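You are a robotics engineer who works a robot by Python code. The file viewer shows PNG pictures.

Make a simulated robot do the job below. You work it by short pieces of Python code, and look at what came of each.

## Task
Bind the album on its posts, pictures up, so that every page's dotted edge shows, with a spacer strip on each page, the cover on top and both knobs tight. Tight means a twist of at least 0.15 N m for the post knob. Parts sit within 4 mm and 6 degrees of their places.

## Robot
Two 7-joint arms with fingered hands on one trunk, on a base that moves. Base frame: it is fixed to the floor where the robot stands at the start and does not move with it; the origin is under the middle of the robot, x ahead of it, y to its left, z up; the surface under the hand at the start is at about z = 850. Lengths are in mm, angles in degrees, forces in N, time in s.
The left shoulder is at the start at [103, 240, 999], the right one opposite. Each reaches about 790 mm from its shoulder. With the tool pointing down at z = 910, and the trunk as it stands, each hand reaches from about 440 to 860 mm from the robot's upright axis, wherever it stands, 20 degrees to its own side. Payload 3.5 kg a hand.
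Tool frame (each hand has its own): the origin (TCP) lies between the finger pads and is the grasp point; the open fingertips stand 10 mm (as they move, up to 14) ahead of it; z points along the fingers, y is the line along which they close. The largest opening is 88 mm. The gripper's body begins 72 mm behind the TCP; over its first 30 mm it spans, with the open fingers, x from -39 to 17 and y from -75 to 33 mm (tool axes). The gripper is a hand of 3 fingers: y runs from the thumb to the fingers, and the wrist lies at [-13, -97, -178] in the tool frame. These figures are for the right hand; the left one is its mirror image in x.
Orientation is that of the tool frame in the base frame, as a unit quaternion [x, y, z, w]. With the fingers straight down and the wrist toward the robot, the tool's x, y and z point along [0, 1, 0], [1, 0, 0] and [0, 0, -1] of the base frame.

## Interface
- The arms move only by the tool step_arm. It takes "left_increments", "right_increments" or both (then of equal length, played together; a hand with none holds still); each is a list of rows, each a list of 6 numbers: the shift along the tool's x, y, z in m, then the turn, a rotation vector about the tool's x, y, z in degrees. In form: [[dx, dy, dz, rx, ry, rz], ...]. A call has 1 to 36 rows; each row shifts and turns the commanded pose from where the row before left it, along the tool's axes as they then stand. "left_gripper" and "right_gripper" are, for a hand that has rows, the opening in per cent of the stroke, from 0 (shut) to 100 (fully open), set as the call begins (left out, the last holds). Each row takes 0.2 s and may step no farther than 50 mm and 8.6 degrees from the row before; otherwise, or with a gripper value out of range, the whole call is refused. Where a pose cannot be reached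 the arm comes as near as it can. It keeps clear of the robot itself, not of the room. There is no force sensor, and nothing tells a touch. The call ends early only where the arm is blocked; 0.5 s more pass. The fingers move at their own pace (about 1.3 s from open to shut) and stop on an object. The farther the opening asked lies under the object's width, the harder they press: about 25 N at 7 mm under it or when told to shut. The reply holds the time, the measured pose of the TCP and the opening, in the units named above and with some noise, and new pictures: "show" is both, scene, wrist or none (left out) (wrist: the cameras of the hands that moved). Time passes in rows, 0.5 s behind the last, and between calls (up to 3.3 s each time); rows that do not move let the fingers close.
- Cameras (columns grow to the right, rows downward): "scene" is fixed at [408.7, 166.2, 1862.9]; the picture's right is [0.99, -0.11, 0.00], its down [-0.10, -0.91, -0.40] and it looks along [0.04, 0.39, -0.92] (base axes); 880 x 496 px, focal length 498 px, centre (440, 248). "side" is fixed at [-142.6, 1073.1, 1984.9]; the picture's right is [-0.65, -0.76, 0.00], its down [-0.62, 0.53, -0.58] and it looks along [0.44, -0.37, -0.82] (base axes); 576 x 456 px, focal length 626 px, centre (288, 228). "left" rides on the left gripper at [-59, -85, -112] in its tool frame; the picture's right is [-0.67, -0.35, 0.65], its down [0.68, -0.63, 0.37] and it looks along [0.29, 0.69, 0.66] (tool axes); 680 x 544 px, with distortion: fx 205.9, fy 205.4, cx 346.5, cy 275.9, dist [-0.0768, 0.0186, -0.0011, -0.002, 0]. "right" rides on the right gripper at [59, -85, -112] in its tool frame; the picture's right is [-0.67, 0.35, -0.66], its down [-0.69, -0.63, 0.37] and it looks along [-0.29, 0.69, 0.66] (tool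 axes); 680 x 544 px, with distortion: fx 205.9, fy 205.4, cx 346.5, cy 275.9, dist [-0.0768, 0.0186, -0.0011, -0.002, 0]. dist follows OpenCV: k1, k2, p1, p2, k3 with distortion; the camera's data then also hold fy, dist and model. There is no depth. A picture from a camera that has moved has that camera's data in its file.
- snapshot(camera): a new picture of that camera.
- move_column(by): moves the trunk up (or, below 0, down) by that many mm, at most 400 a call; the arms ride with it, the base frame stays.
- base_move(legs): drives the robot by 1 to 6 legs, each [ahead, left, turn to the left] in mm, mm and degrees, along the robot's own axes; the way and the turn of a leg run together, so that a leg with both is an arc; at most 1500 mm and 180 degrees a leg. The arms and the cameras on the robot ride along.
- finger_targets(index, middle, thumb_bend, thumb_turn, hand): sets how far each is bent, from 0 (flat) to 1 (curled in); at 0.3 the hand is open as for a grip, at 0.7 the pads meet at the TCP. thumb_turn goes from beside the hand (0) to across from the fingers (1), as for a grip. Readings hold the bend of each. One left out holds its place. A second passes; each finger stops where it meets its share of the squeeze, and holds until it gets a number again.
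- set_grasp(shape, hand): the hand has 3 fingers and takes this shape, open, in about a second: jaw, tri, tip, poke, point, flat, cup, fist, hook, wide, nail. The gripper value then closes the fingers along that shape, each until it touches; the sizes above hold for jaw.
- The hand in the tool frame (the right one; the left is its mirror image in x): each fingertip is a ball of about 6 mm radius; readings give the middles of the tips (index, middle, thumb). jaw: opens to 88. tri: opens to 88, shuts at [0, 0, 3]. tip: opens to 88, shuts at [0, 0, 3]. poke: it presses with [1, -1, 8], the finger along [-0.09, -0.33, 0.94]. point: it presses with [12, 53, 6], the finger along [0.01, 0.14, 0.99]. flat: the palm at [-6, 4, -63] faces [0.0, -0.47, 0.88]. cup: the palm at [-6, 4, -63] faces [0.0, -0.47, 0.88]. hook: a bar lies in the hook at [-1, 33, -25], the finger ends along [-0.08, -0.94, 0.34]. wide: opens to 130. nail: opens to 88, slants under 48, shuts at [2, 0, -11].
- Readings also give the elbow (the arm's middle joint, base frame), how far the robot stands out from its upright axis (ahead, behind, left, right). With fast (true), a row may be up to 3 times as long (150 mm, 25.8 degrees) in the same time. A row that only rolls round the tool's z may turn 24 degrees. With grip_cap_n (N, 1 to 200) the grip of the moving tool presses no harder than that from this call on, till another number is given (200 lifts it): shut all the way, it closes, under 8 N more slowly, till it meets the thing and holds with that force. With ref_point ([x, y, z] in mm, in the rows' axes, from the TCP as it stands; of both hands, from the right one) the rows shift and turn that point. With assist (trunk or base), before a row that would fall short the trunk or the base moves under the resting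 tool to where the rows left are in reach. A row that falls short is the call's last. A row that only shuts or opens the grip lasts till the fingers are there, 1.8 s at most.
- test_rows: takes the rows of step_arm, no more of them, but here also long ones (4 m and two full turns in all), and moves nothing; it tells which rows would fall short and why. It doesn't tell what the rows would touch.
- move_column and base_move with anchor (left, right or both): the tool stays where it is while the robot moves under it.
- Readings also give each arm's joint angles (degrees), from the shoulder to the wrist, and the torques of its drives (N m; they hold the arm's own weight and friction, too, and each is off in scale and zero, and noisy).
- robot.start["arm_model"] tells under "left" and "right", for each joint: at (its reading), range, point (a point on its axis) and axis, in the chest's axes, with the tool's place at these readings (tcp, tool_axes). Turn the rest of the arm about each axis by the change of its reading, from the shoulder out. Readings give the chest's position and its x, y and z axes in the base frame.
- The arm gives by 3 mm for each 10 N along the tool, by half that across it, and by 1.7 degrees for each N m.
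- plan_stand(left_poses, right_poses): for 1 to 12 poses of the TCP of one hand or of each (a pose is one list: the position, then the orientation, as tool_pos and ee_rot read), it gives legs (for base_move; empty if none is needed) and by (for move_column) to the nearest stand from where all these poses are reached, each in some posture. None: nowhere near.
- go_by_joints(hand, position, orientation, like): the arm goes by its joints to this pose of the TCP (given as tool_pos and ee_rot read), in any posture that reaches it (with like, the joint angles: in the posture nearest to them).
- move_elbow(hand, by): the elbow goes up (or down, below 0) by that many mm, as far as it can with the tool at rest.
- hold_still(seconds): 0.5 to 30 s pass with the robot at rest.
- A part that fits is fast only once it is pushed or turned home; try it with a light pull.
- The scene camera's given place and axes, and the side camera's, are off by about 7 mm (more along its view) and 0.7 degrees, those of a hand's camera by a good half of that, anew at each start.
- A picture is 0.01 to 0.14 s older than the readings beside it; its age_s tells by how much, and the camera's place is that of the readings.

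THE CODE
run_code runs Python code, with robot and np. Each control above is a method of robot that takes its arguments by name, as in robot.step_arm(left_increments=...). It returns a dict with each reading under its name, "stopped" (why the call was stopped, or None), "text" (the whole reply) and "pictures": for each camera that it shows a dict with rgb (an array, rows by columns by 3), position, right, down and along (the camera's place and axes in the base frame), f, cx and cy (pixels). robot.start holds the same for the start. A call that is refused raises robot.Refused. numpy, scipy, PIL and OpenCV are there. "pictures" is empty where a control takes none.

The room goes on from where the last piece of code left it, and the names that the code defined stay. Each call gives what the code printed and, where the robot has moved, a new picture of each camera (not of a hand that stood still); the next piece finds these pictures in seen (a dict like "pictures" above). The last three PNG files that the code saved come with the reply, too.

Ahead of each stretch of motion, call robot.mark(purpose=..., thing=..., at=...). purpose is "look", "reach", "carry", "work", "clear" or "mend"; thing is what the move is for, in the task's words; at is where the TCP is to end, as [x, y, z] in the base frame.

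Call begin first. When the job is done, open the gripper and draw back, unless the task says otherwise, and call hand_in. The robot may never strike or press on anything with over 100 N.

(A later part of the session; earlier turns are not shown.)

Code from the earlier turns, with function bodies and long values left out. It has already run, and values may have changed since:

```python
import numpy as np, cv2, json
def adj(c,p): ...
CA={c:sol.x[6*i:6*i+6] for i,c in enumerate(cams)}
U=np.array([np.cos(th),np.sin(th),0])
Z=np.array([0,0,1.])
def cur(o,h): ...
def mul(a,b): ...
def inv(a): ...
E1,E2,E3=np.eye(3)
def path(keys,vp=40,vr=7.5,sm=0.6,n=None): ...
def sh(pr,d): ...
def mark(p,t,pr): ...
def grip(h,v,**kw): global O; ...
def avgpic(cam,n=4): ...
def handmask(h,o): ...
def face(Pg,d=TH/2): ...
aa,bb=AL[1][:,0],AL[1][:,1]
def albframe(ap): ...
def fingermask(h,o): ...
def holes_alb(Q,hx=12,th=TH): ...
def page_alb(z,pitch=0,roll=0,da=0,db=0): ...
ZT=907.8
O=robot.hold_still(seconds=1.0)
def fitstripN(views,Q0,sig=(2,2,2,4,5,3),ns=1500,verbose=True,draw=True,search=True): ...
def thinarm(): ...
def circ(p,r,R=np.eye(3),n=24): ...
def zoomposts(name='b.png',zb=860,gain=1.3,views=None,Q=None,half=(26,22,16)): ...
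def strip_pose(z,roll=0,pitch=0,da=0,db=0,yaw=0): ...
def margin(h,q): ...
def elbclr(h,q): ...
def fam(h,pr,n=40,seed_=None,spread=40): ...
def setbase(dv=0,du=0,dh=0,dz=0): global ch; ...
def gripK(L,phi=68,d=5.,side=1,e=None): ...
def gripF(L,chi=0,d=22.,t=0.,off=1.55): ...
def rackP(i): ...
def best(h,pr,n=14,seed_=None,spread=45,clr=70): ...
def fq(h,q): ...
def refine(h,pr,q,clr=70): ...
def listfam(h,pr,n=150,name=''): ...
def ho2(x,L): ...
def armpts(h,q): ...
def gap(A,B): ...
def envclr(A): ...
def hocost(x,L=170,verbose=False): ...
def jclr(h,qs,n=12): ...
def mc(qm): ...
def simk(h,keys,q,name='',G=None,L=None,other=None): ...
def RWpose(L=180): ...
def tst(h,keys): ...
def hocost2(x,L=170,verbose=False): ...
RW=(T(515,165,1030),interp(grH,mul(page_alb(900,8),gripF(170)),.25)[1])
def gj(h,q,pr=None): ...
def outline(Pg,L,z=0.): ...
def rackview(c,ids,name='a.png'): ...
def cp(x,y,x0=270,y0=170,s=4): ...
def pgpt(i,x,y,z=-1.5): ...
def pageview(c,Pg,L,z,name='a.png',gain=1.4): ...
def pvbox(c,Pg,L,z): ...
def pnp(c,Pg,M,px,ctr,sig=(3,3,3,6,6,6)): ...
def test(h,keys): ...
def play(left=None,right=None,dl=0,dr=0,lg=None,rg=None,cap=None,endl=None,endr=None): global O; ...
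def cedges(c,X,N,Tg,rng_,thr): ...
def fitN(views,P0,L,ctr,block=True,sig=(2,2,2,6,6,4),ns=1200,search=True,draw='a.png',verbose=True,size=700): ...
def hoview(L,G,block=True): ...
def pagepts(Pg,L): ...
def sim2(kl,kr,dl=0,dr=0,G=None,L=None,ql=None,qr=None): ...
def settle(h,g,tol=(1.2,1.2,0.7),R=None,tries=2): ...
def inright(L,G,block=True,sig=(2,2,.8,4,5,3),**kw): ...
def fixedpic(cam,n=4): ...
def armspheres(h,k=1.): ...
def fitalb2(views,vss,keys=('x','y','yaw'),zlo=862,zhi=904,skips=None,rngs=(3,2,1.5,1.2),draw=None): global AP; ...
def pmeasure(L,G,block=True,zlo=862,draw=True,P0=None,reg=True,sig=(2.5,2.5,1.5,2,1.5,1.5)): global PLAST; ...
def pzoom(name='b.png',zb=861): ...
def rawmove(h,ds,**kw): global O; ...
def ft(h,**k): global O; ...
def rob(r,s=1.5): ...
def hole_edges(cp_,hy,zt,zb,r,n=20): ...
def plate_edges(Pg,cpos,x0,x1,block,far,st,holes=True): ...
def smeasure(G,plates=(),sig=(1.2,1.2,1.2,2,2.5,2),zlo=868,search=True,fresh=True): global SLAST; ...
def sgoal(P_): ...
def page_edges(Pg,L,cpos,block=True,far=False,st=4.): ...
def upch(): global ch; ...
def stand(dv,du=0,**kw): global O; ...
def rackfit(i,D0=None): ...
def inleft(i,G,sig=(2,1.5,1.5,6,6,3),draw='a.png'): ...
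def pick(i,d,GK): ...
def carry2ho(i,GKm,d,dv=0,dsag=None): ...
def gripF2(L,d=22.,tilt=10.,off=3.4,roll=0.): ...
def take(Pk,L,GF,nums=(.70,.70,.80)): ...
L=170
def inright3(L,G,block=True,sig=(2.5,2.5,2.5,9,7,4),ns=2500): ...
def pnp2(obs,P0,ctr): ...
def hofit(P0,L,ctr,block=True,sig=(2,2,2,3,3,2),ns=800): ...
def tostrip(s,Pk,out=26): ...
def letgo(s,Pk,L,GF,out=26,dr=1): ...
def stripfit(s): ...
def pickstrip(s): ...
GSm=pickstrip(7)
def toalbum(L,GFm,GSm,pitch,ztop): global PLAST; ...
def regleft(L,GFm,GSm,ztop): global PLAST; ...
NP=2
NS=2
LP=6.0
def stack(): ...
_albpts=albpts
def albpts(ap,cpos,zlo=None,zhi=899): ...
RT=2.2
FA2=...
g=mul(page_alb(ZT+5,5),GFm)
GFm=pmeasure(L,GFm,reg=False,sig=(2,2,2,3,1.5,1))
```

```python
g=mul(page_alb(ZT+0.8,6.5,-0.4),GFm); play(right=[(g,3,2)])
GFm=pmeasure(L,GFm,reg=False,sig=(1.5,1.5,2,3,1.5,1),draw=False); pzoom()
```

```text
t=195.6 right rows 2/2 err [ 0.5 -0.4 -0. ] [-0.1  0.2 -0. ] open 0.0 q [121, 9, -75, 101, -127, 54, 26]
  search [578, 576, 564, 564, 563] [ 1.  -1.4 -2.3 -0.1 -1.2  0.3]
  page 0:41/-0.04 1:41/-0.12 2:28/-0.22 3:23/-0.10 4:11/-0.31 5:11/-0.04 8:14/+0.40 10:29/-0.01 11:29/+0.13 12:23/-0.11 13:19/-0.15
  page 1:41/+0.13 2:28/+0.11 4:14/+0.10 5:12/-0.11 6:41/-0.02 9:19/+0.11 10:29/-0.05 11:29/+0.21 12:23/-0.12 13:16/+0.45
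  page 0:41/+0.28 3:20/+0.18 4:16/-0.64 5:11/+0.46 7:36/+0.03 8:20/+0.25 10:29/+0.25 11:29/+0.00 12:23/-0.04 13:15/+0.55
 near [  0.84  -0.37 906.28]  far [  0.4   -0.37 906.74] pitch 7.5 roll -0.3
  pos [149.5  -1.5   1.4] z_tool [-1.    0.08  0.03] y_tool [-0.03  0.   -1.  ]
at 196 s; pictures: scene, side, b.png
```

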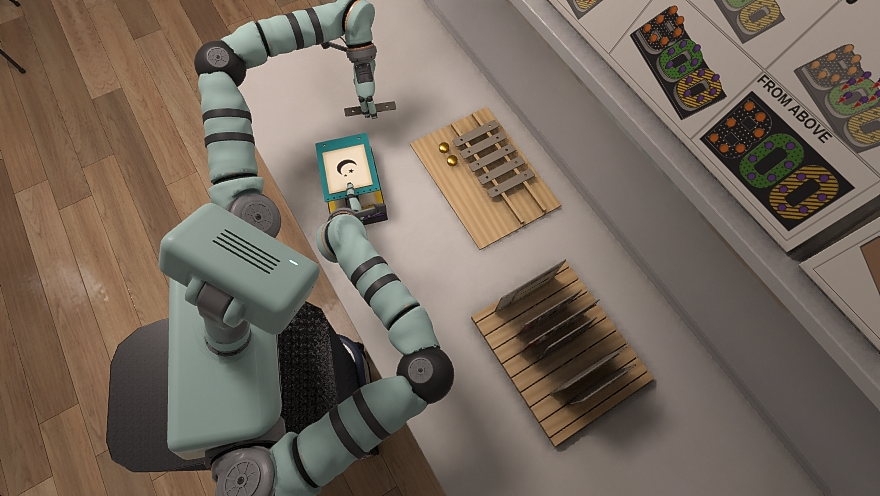

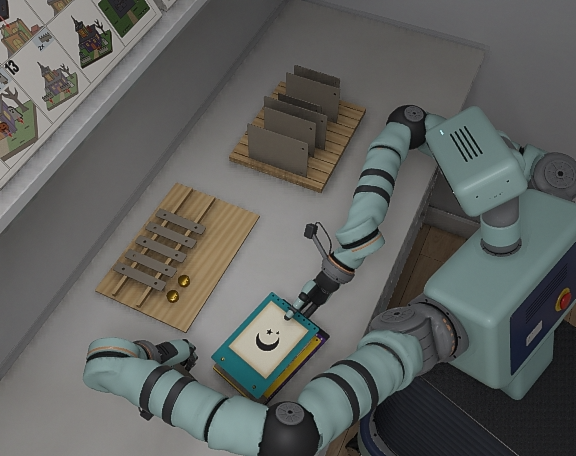

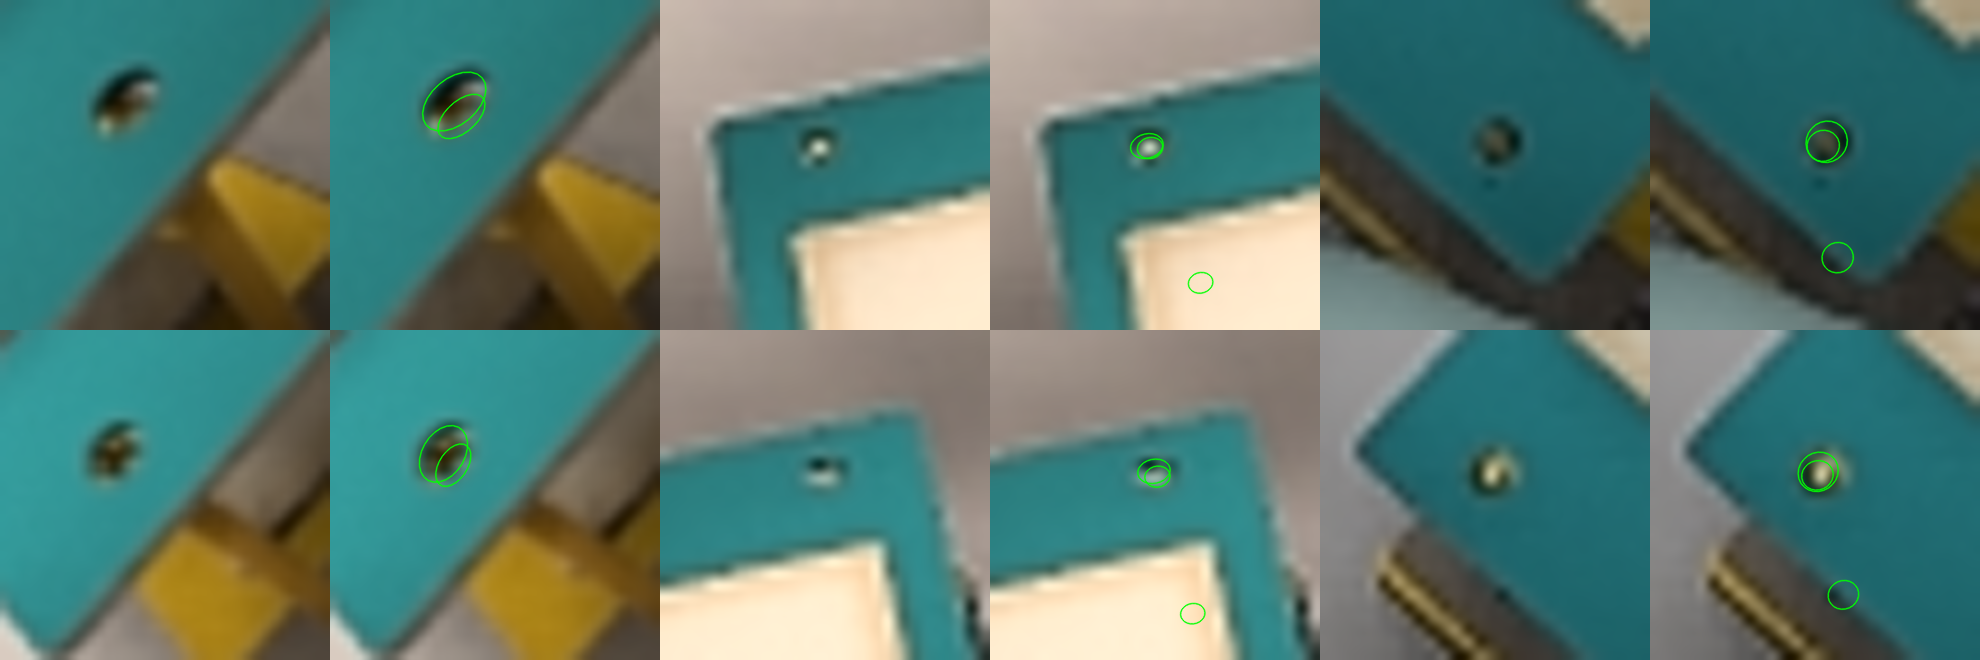

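```python
g=mul(page_alb(889,9,-0.2,0.1,0),GFm); play(right=[(g,7,2)])
GFm=pmeasure(L,GFm,reg=False,sig=(1.5,1.5,4,5,2.5,1),draw=False); pzoom(); print(O['right_fingertips'])
```

```text
t=197.3 right rows 4/4 err [-1.8 -1.1 -1.1] [ 0.5 -0.4  0.1] open 0.0 q [120, 8, -76, 100, -127, 54, 26]
  search [600, 600, 600, 599, 599] [-0.8  1.5  0.9  0.3 -0.4 -0.4]
  page 0:41/-0.07 1:41/-0.03 2:12/-0.21 3:23/-0.05 4:11/-0.15 5:12/-0.05 8:20/+0.29 10:29/+0.00 11:29/+0.18 12:23/-0.19 13:19/+0.05
  page 1:41/+0.06 2:28/-0.01 4:14/-0.50 5:10/-0.14 6:41/-0.36 9:18/+0.21 10:29/+0.14 11:29/+0.09 12:23/-0.17 13:16/+0.49
  page 0:41/+0.31 3:21/+0.09 4:16/-0.24 7:34/-0.06 8:16/+0.20 10:29/+0.30 11:29/-0.11 12:23/-0.06 13:16/+0.57
 near [  0.48  -0.86 890.44]  far [  0.36  -0.86 890.73] pitch 8.4 roll -0.2
  pos [150.3  -2.2  -0.2] z_tool [-1.    0.07  0.03] y_tool [-0.03  0.   -1.  ]
[[5.7, 3.6, 2.9], [-10.0, 3.4, 2.9], [0.2, -7.8, 1.7]]
at 197 s; pictures: scene, right, side, b.png
```

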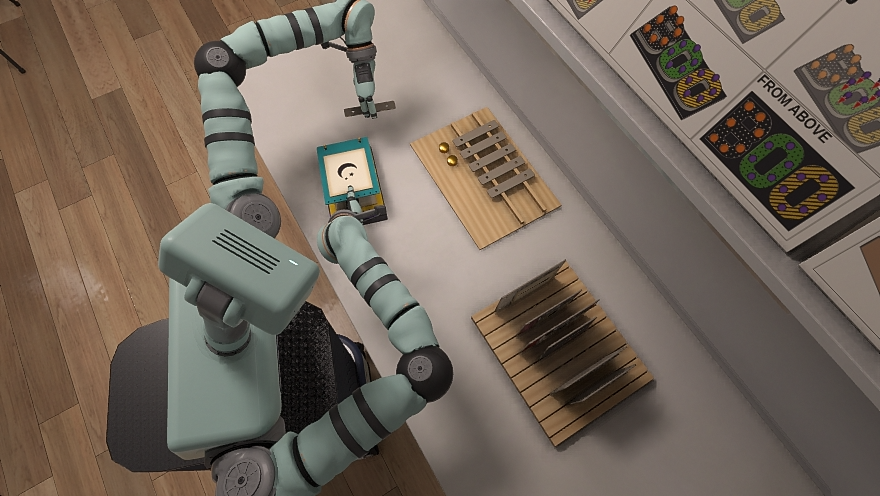

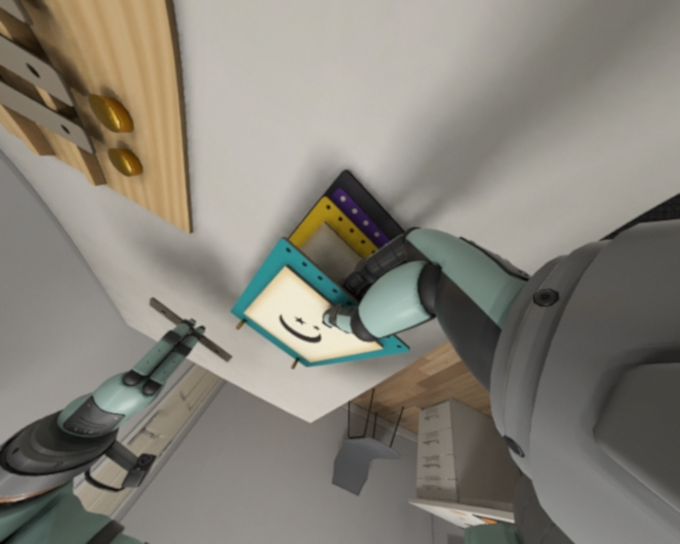

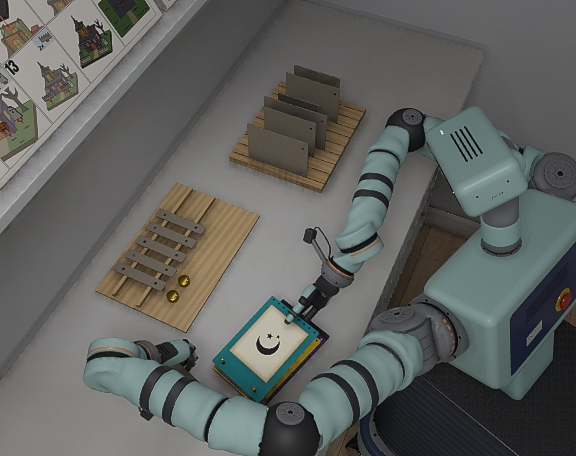

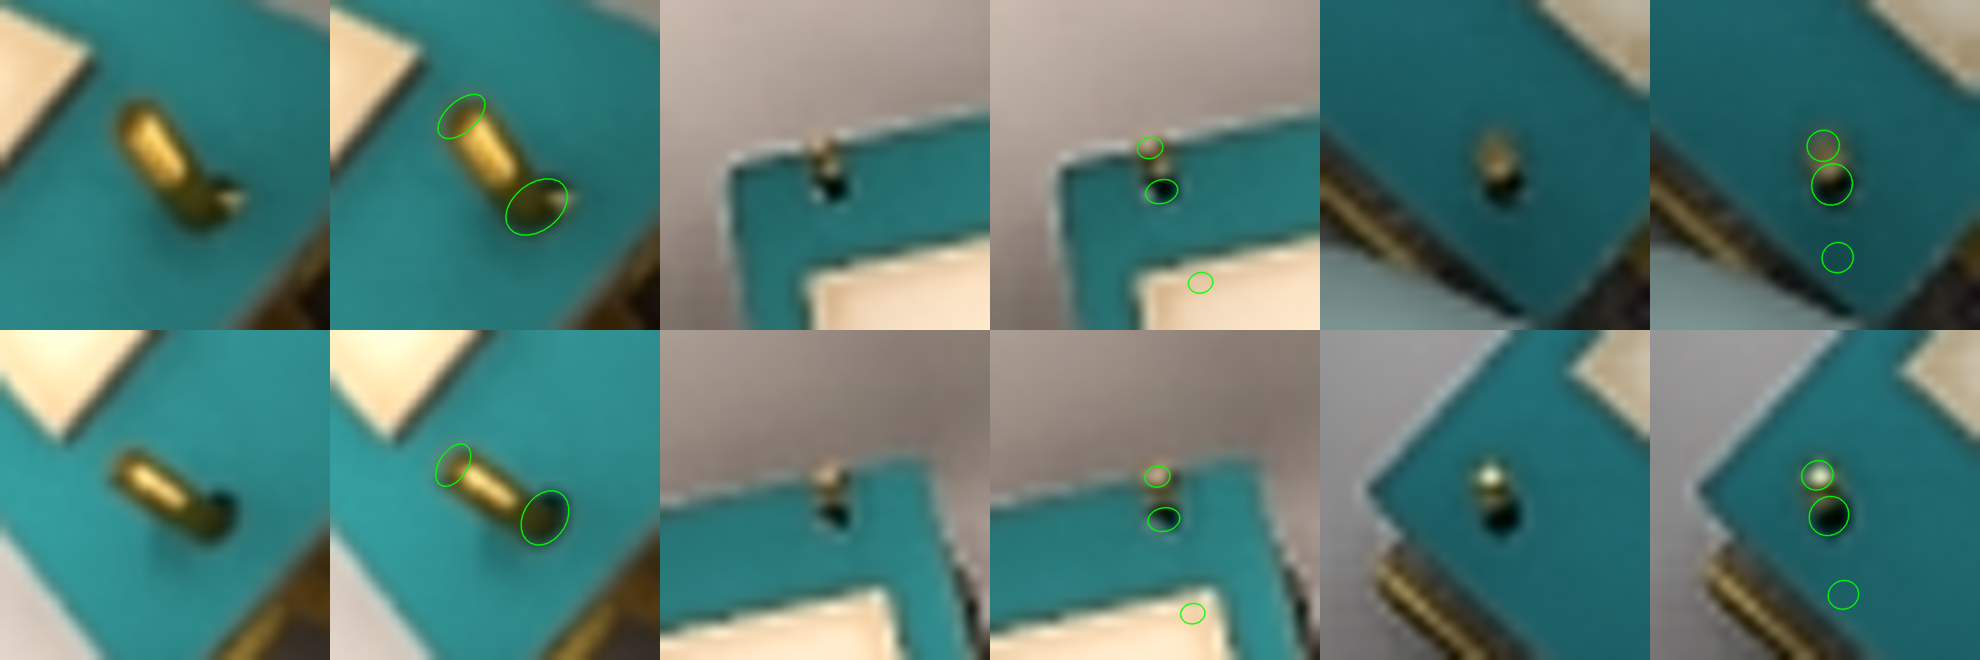

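```python
g=mul(page_alb(869.5,13,-0.2,0.1,0.1),GFm); print(g[0][2]); play(right=[(g,7,2)])
GFm=pmeasure(L,GFm,reg=False,sig=(1.5,1.5,4,5,2.5,1),draw=False); pzoom(); print(O['right_fingertips'])
```

```text
901.8917020261189
t=198.4 right rows 4/4 err [ 0.7  1.3 -0.2] [-0.2  0.2 -0. ] open 0.0 q [122, 7, -77, 97, -122, 57, 22]
  search [580, 580, 580, 579, 579] [ 2.2  0.1  0.4  3.1  0.1 -0.1]
  page 0:41/-0.12 1:41/+0.04 2:28/-0.20 3:23/-0.18 4:12/-0.32 5:12/-0.16 8:6/+0.07 10:29/-0.07 11:29/+0.16 12:23/+0.06 13:19/-0.02
  page 1:41/-0.07 2:28/-0.07 4:11/-0.34 5:12/-0.47 6:41/+0.12 9:7/+0.58 10:29/+0.13 11:29/-0.03 12:23/-0.23 13:16/+0.49
  page 0:41/+0.28 2:14/+0.23 3:20/+0.02 4:14/+0.07 7:32/+0.13 10:29/+0.27 11:29/-0.03 12:23/-0.03 13:15/+0.55
 near [  1.08   0.97 867.46]  far [  0.26   0.84 871.94] pitch 12.9 roll -3.2
  pos [148.3  -2.4   0.4] z_tool [-1.    0.07  0.02] y_tool [-0.02 -0.05 -1.  ]
[[5.5, 3.1, 2.7], [-9.9, 5.1, 2.5], [0.2, -7.8, 1.7]]
at 198 s; pictures: scene, right, side, b.png
```

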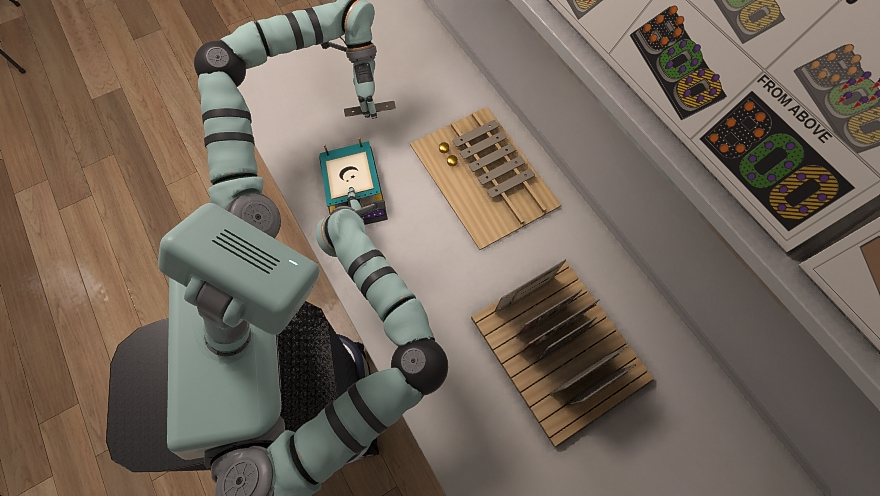

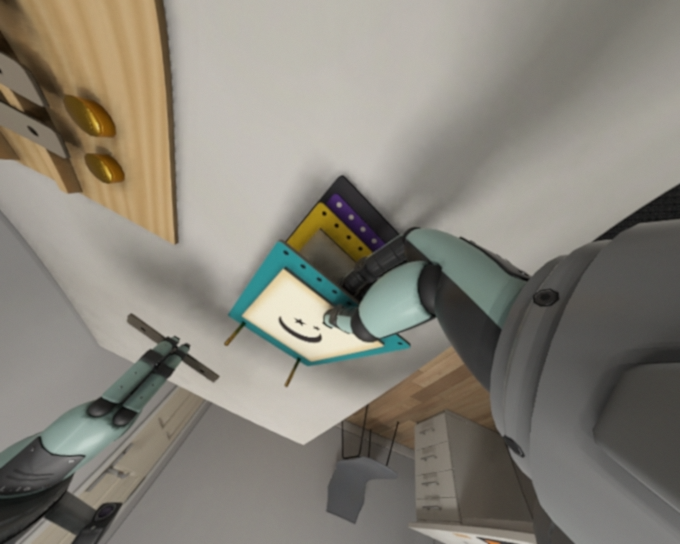

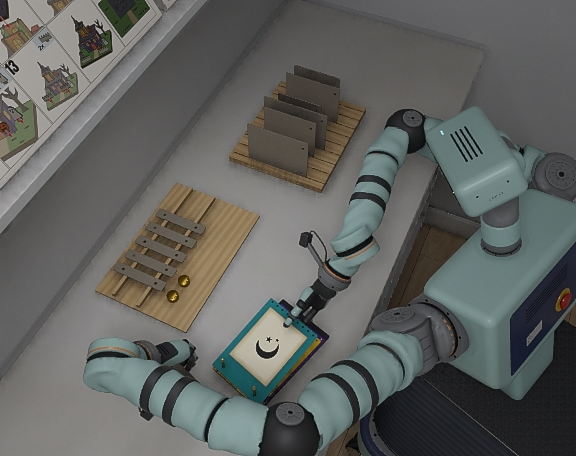

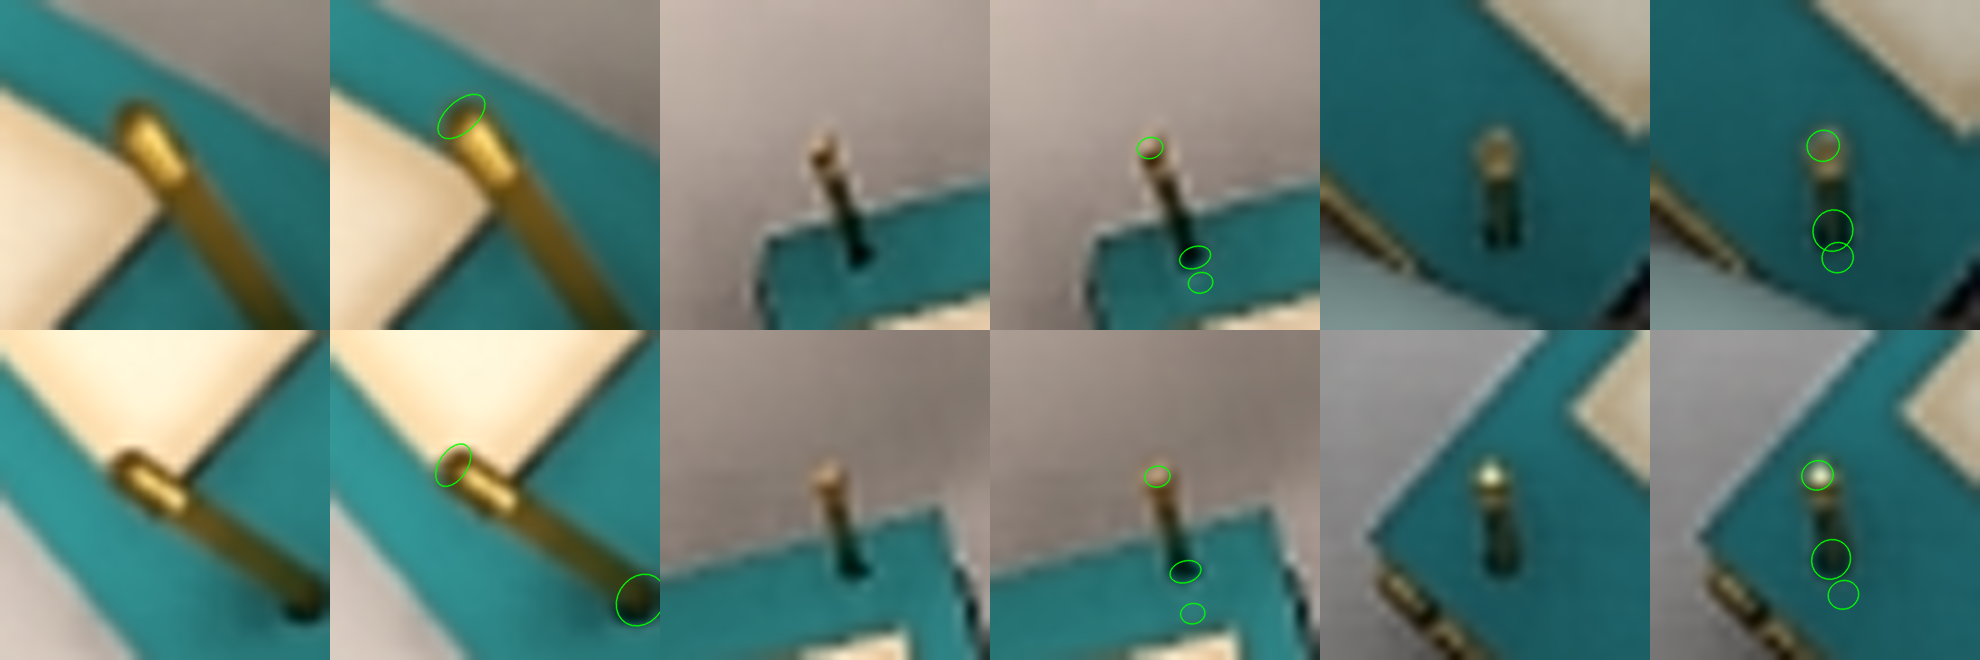

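```python
def release(GSm,drop=5,op=16,out=(22,46)):
    global NP
    a=cur(O,'right'); mark('clear','page',RW)
    kr=[(sh(a,out[0]*aa-drop*Z),12,5),(sh(a,out[1]*aa-(drop-1)*Z),16,5),sh(a,90*aa+40*Z),RW]
    kl=[(mul(strip_pose(ZT+15,da=-30,db=22),GSm),30,6),(mul(strip_pose(ZT+5.5),GSm),18,5)]
    test('right',kr); grip('right',op); play(right=kr,left=kl,dl=6); NP+=1; mark('carry','spacer strip',mul(strip_pose(854+LP*NP+4),GSm))
release(GSm)
GSm=smeasure(GSm,zlo=875,sig=(1.5,1.5,1.5,3,3,2))
def topfit(L,z,block=True):
    Q=SLAST['Q']; vs=[(c,handmask('left',O)+fingermask('left',O) if 'dist' in c else armspheres('left'),1.,[(Q,-1,25,61)]) for c,_,_ in SLAST['views']]
    P_=fitN(vs,page_alb(z),L,(L/2,0,0),block,sig=(1,1,1.5,.7,.7,.7),ns=400,draw='c.png',verbose=False); h,pi,ro=holes_alb(face(P_)); print(' top page',h.round(1).tolist(),round(pi,1),round(ro,1))
topfit(L,865)
```

```text
right every row is in reach
t=199.6 None [552.34 535.44 901.7 ] open 14.5 [[4.6, 13.7, 3.0], [-10.0, 12.8, 3.0], [0.1, -13.9, 3.0]] [0.64, 0.64, 0.63, 1.0]
t=202.9 left rows 6/14 err [-0.5  0.1  0.7] [ 0.2 -0.  -0.2] open 19.4 q [75, 139, -72, 112, -54, 97, 45]
t=202.9 right rows 14/14 err [ 0.6 -1.2 -0.1] [-0.3 -0.2  0.2] open 14.8 q [90, 79, -46, 123, -61, 62, -87]
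  alb 1:64/+0.02 3:16/+0.04 4:9/+0.09 5:7/+0.07 cam [-0.13  0.19 -0.43  0.07  0.   -0.01]
  alb 1:6/+0.02 2:64/-0.00 3:20/-0.13 cam [-0.01 -0.03 -0.    0.   -0.    0.  ]
  alb 1:43/-0.01 2:1/+0.27 3:20/+0.12 cam [ 0.02 -0.04  0.01  0.    0.   -0.  ]
  album shift [-0.28  0.01] yaw 0.0
  search [189, 189, 188, 188, 188] [ 0.8  0.2 -1.3 -2.1  2.9 -2. ]
  page 0:1/+0.44 1:9/-0.33 2:19/+0.08 3:28/+0.07 5:14/+0.15 7:9/+0.40 8:22/+0.06
  page 0:9/+0.07 1:9/+0.19 2:28/+0.08 4:14/-0.22 5:16/+0.08 9:31/+0.10
 near [ -0.31  -0.28 914.65]  far [  2.1   -0.33 912.8 ] pitch -2.1 roll 1.3
  pos [12.4 -4.6  1.7] z_tool [ 0.02  0.06 -1.  ] y_tool [ 1.   -0.    0.02]
 top page [[-0.4, 0.3, 864.9], [0.1, 0.3, 864.0]] 0.5 0.7
at 203 s; pictures: scene, right, left, side, a.png, b.png, c.png
```

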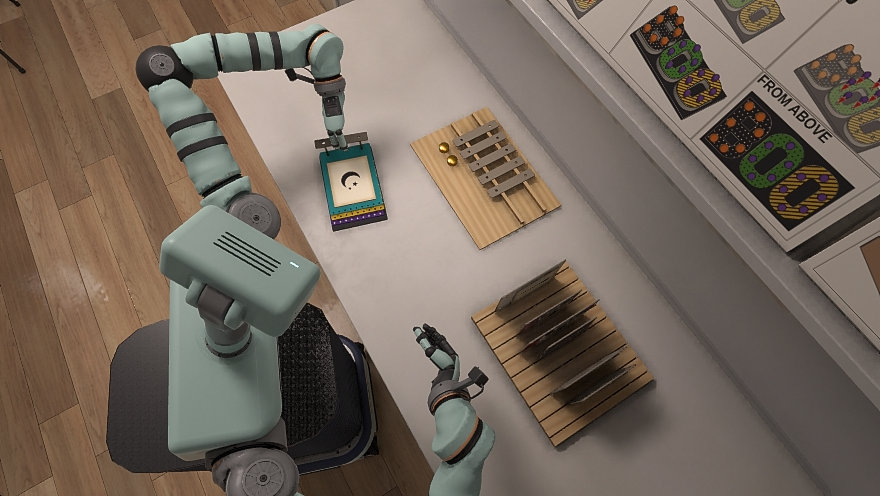

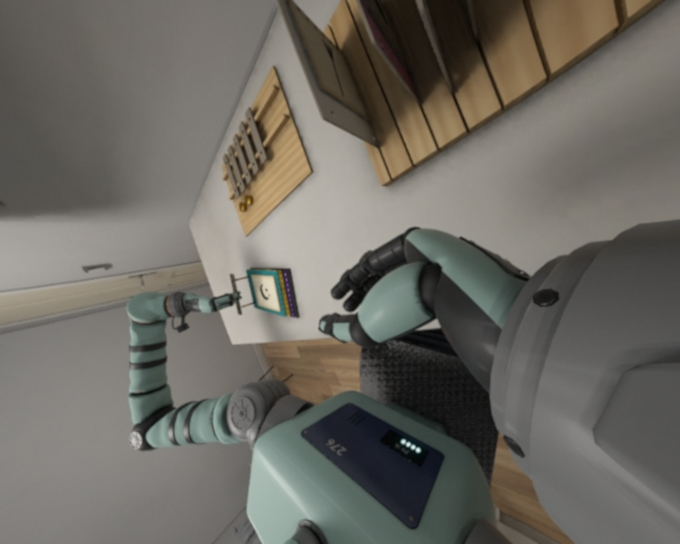

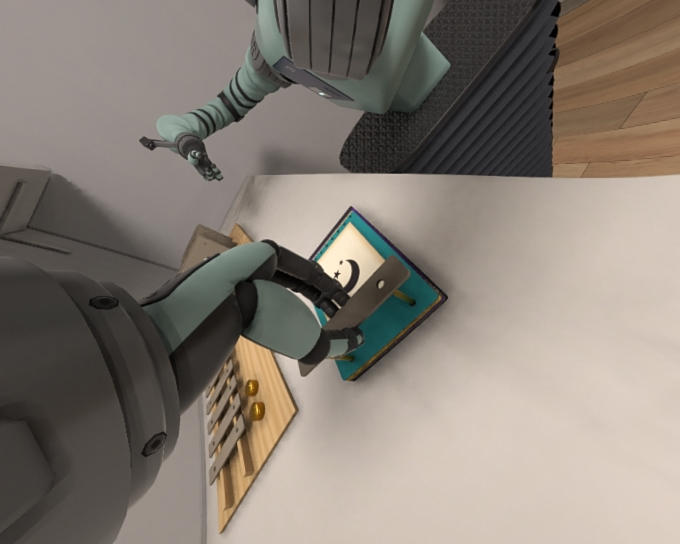

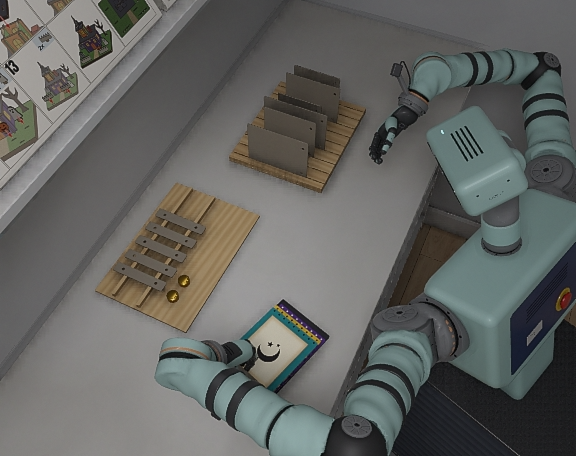

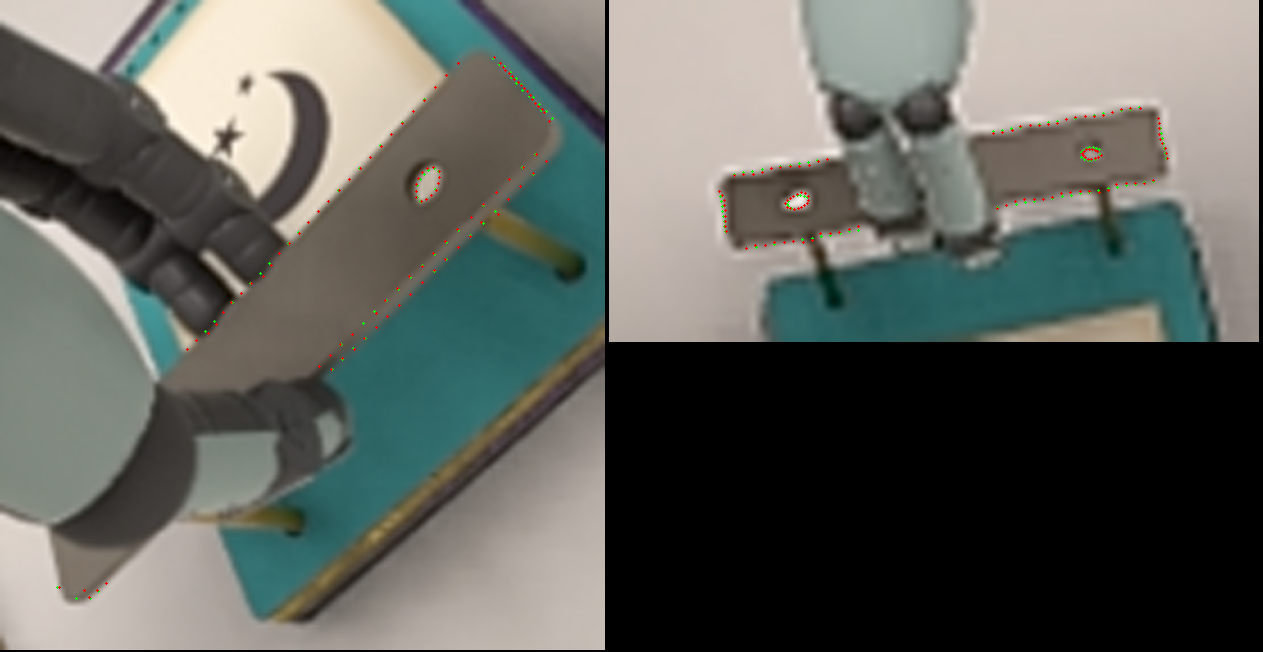

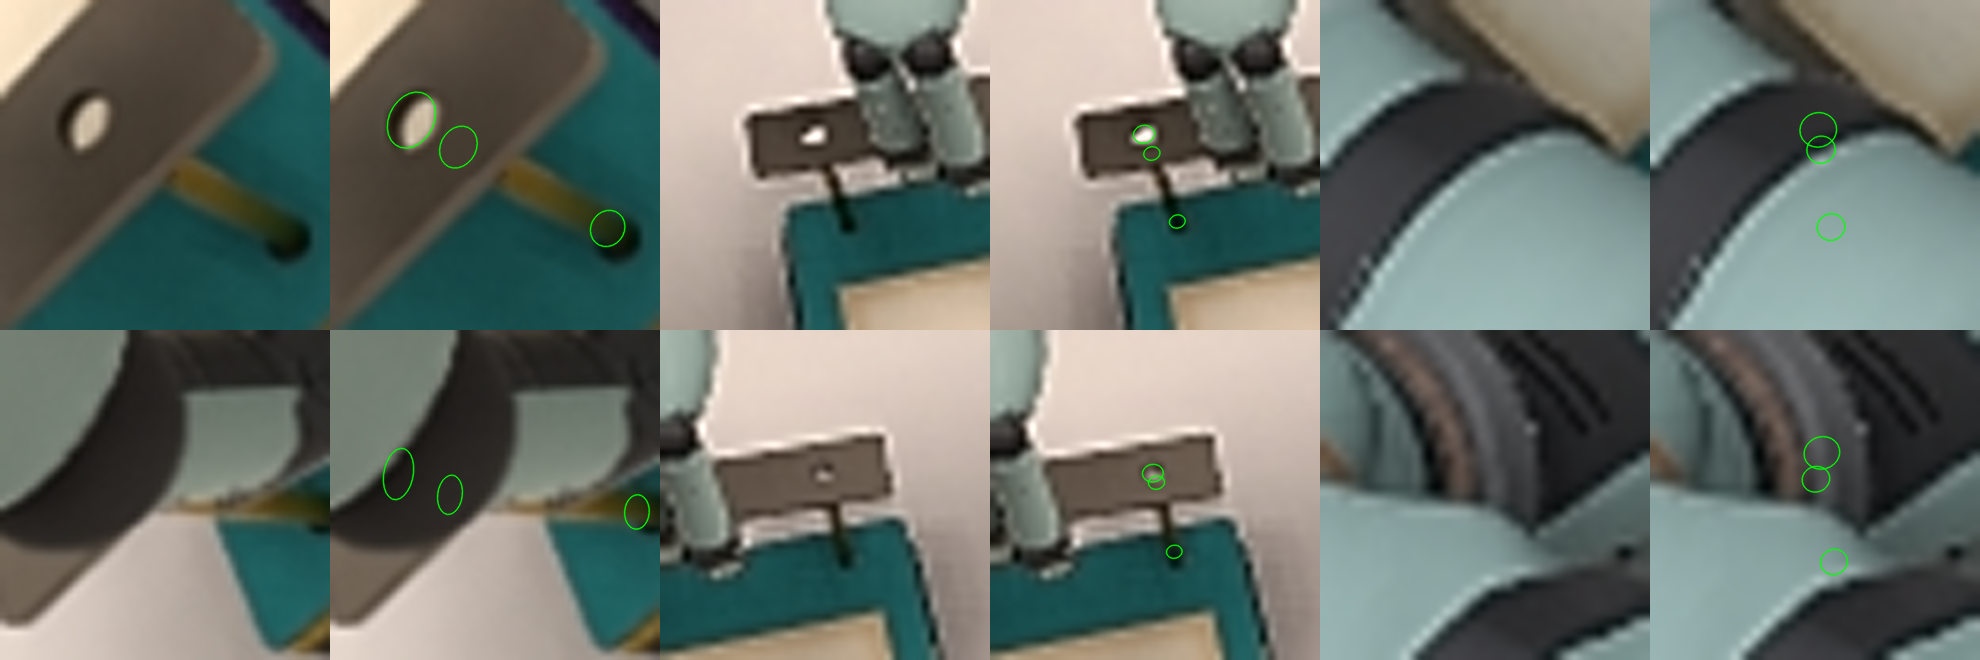

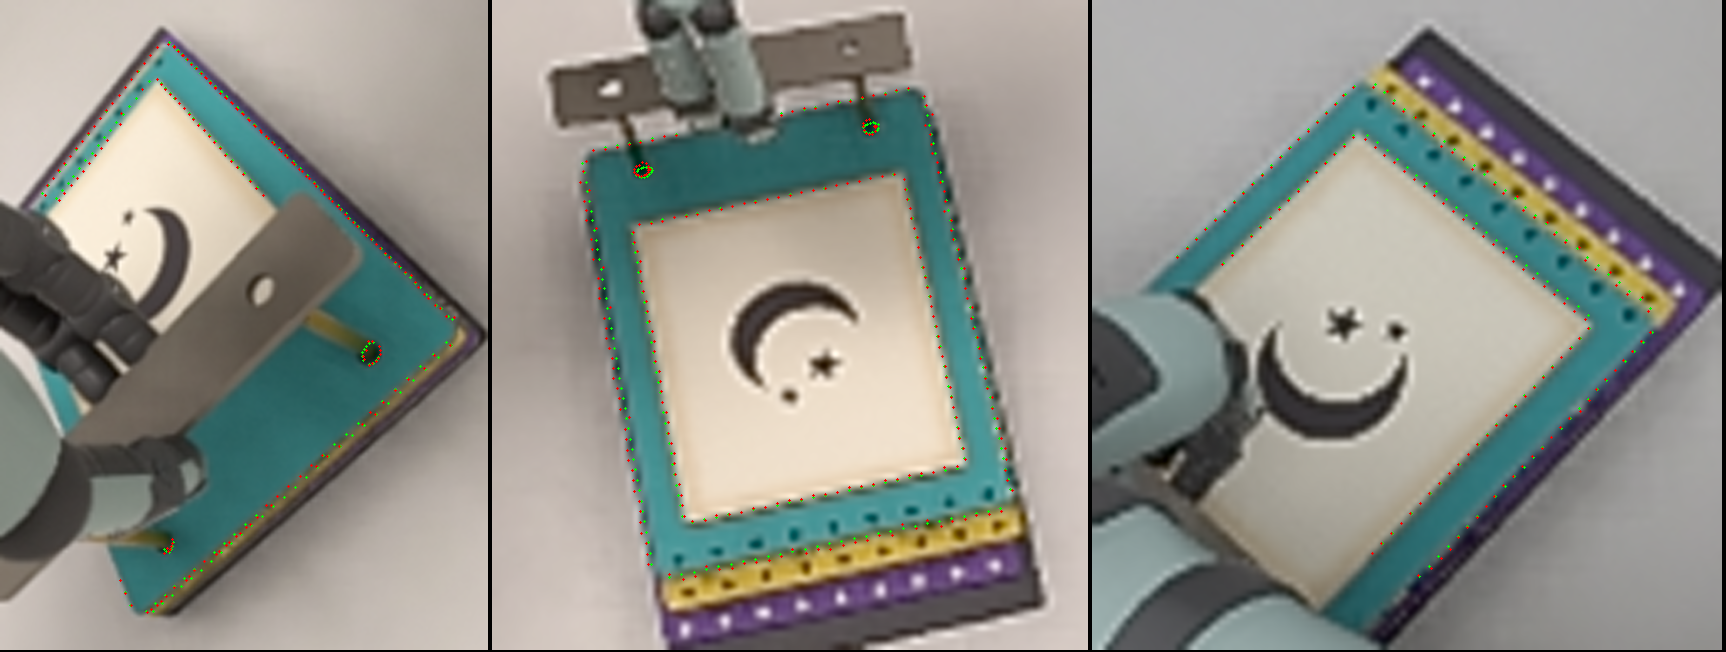

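```python
import inspect
LP=5.5
play(left=[(sgoal(strip_pose(ZT+2.5,pitch=-1)),4,2)])
GSm=smeasure(GSm,zlo=875)
```

```text
t=203.6 left rows 3/3 err [ 0.9 -0.8  0.1] [0.1 0.  0.3] open 19.4 q [76, 140, -74, 112, -52, 94, 45]
  alb 1:64/+0.03 3:17/+0.05 4:7/+0.13 5:6/+0.06 cam [-0.04  0.89 -0.55  0.07  0.01 -0.01]
  alb 1:10/+0.01 2:64/+0.00 3:20/-0.11 cam [-0.01 -0.03 -0.    0.   -0.    0.  ]
  alb 1:45/+0.00 2:1/+0.27 3:20/+0.13 cam [ 0.02 -0.04  0.01  0.    0.   -0.  ]
  album shift [ 0.02 -0.01] yaw 0.01
  search [188, 188, 188, 188, 187] [-0.3 -1.8  0.3  0.6  1.5  1.1]
  page 0:1/+0.53 1:9/-0.36 2:19/+0.05 3:29/+0.07 5:14/+0.15 7:9/+0.34 8:22/+0.01
  page 1:9/+0.20 2:27/+0.09 4:11/+0.60 5:16/-0.10 6:9/+0.00 9:31/+0.02
 near [  0.12  -0.1  910.37]  far [  0.38  -0.1  910.31] pitch -1.3 roll 0.0
  pos [12.1 -2.9  1.6] z_tool [ 0.02  0.06 -1.  ] y_tool [ 1.   -0.    0.02]
at 204 s; pictures: scene, left, side, a.png, b.png
```

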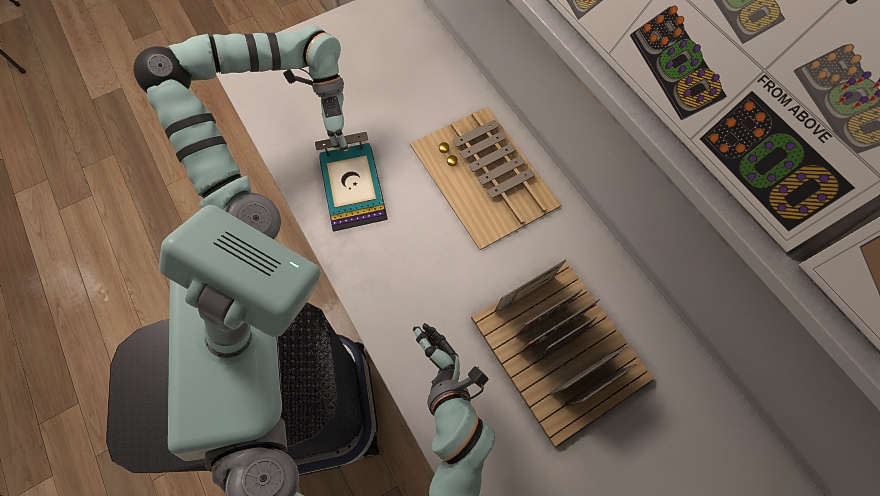

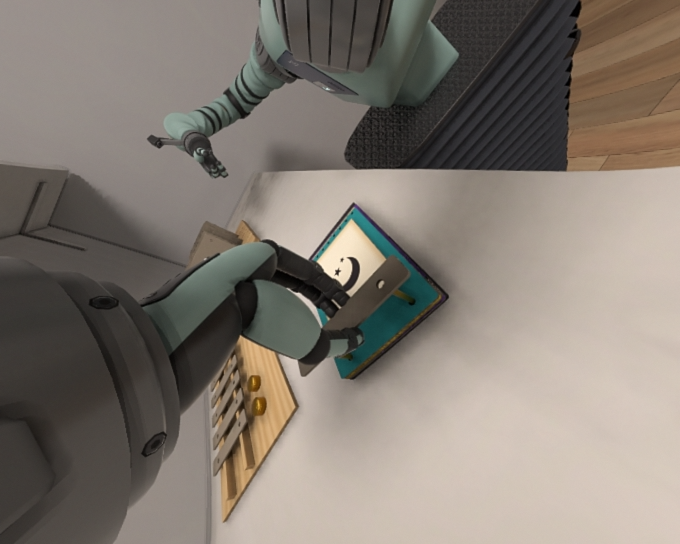

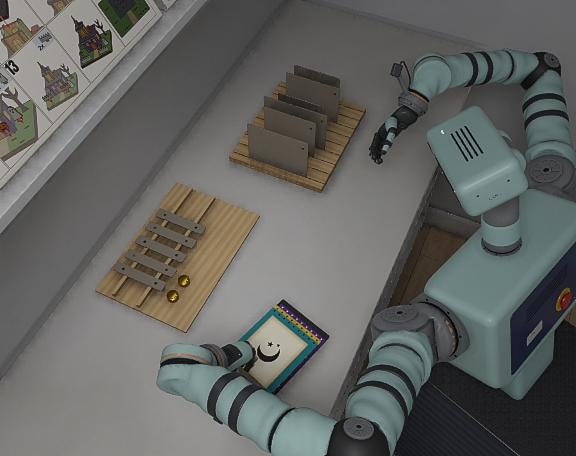

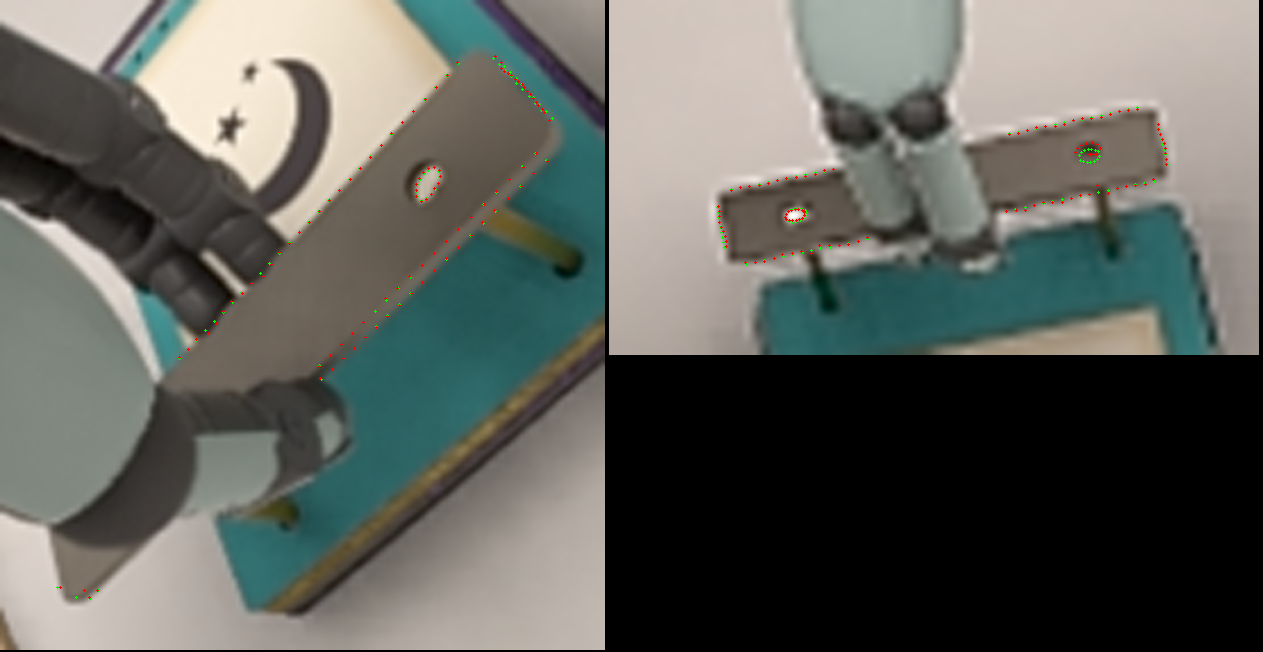

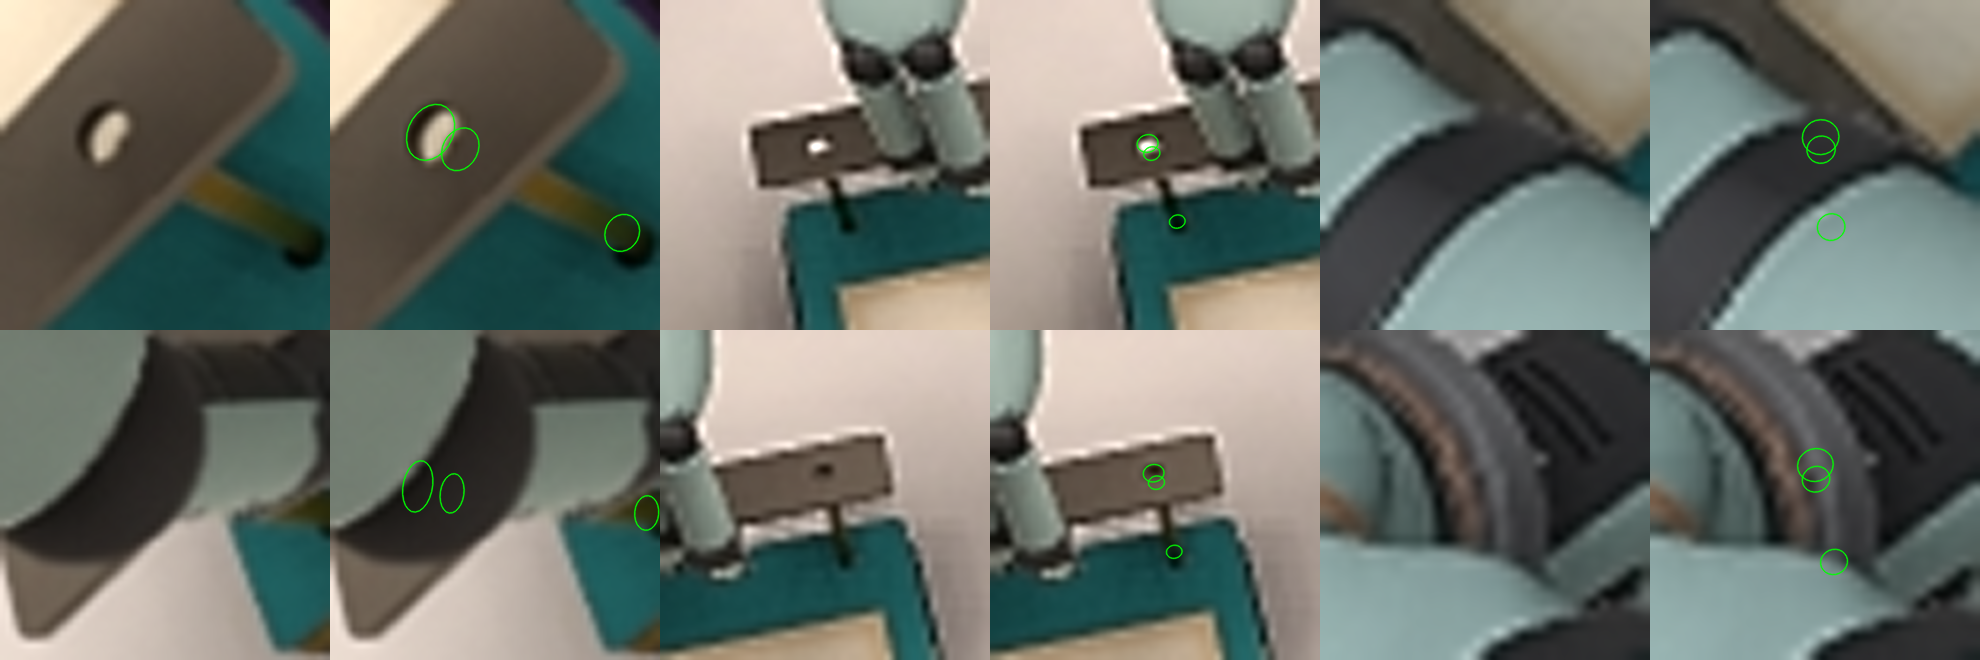

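```python
rawmove('left',[-1.5*Z-0.2*aa,-2.5*Z,-3*Z,-4*Z])
_=smeasure(GSm,zlo=875)
```

```text
t=204.6 None moved [ -1.4  -0.7 -11.5]
  alb 1:64/+0.02 3:17/-0.04 4:2/+0.46 8:9/+0.00 cam [-0.68  0.1   0.15 -0.07  0.09  0.06]
  alb 1:10/+0.03 2:64/+0.00 3:20/-0.16 cam [-0.02 -0.04 -0.    0.   -0.    0.  ]
  alb 1:46/-0.00 2:1/+0.25 3:20/+0.09 cam [ 0.02 -0.03  0.    0.    0.   -0.  ]
  album shift [-0.1   0.02] yaw -0.02
  search [162, 161, 160, 160, 160] [-0.9  0.4  0.5 -0.1  1.6  0.3]
  page 0:1/-0.21 1:9/-0.34 2:21/+0.04 3:29/+0.01 5:11/+0.03 7:9/+0.24 8:22/-0.02
  page 0:9/-0.00 1:9/+0.10 2:27/+0.35 4:14/+0.27 5:16/-0.29 9:31/+0.27
 near [ -0.52  -0.42 899.59]  far [ -0.39  -0.42 899.55] pitch -0.9 roll 0.0
  pos [12.4 -3.2  0.9] z_tool [ 0.01  0.06 -1.  ] y_tool [ 1.   -0.    0.01]
at 205 s; pictures: scene, left, side, a.png, b.png
```

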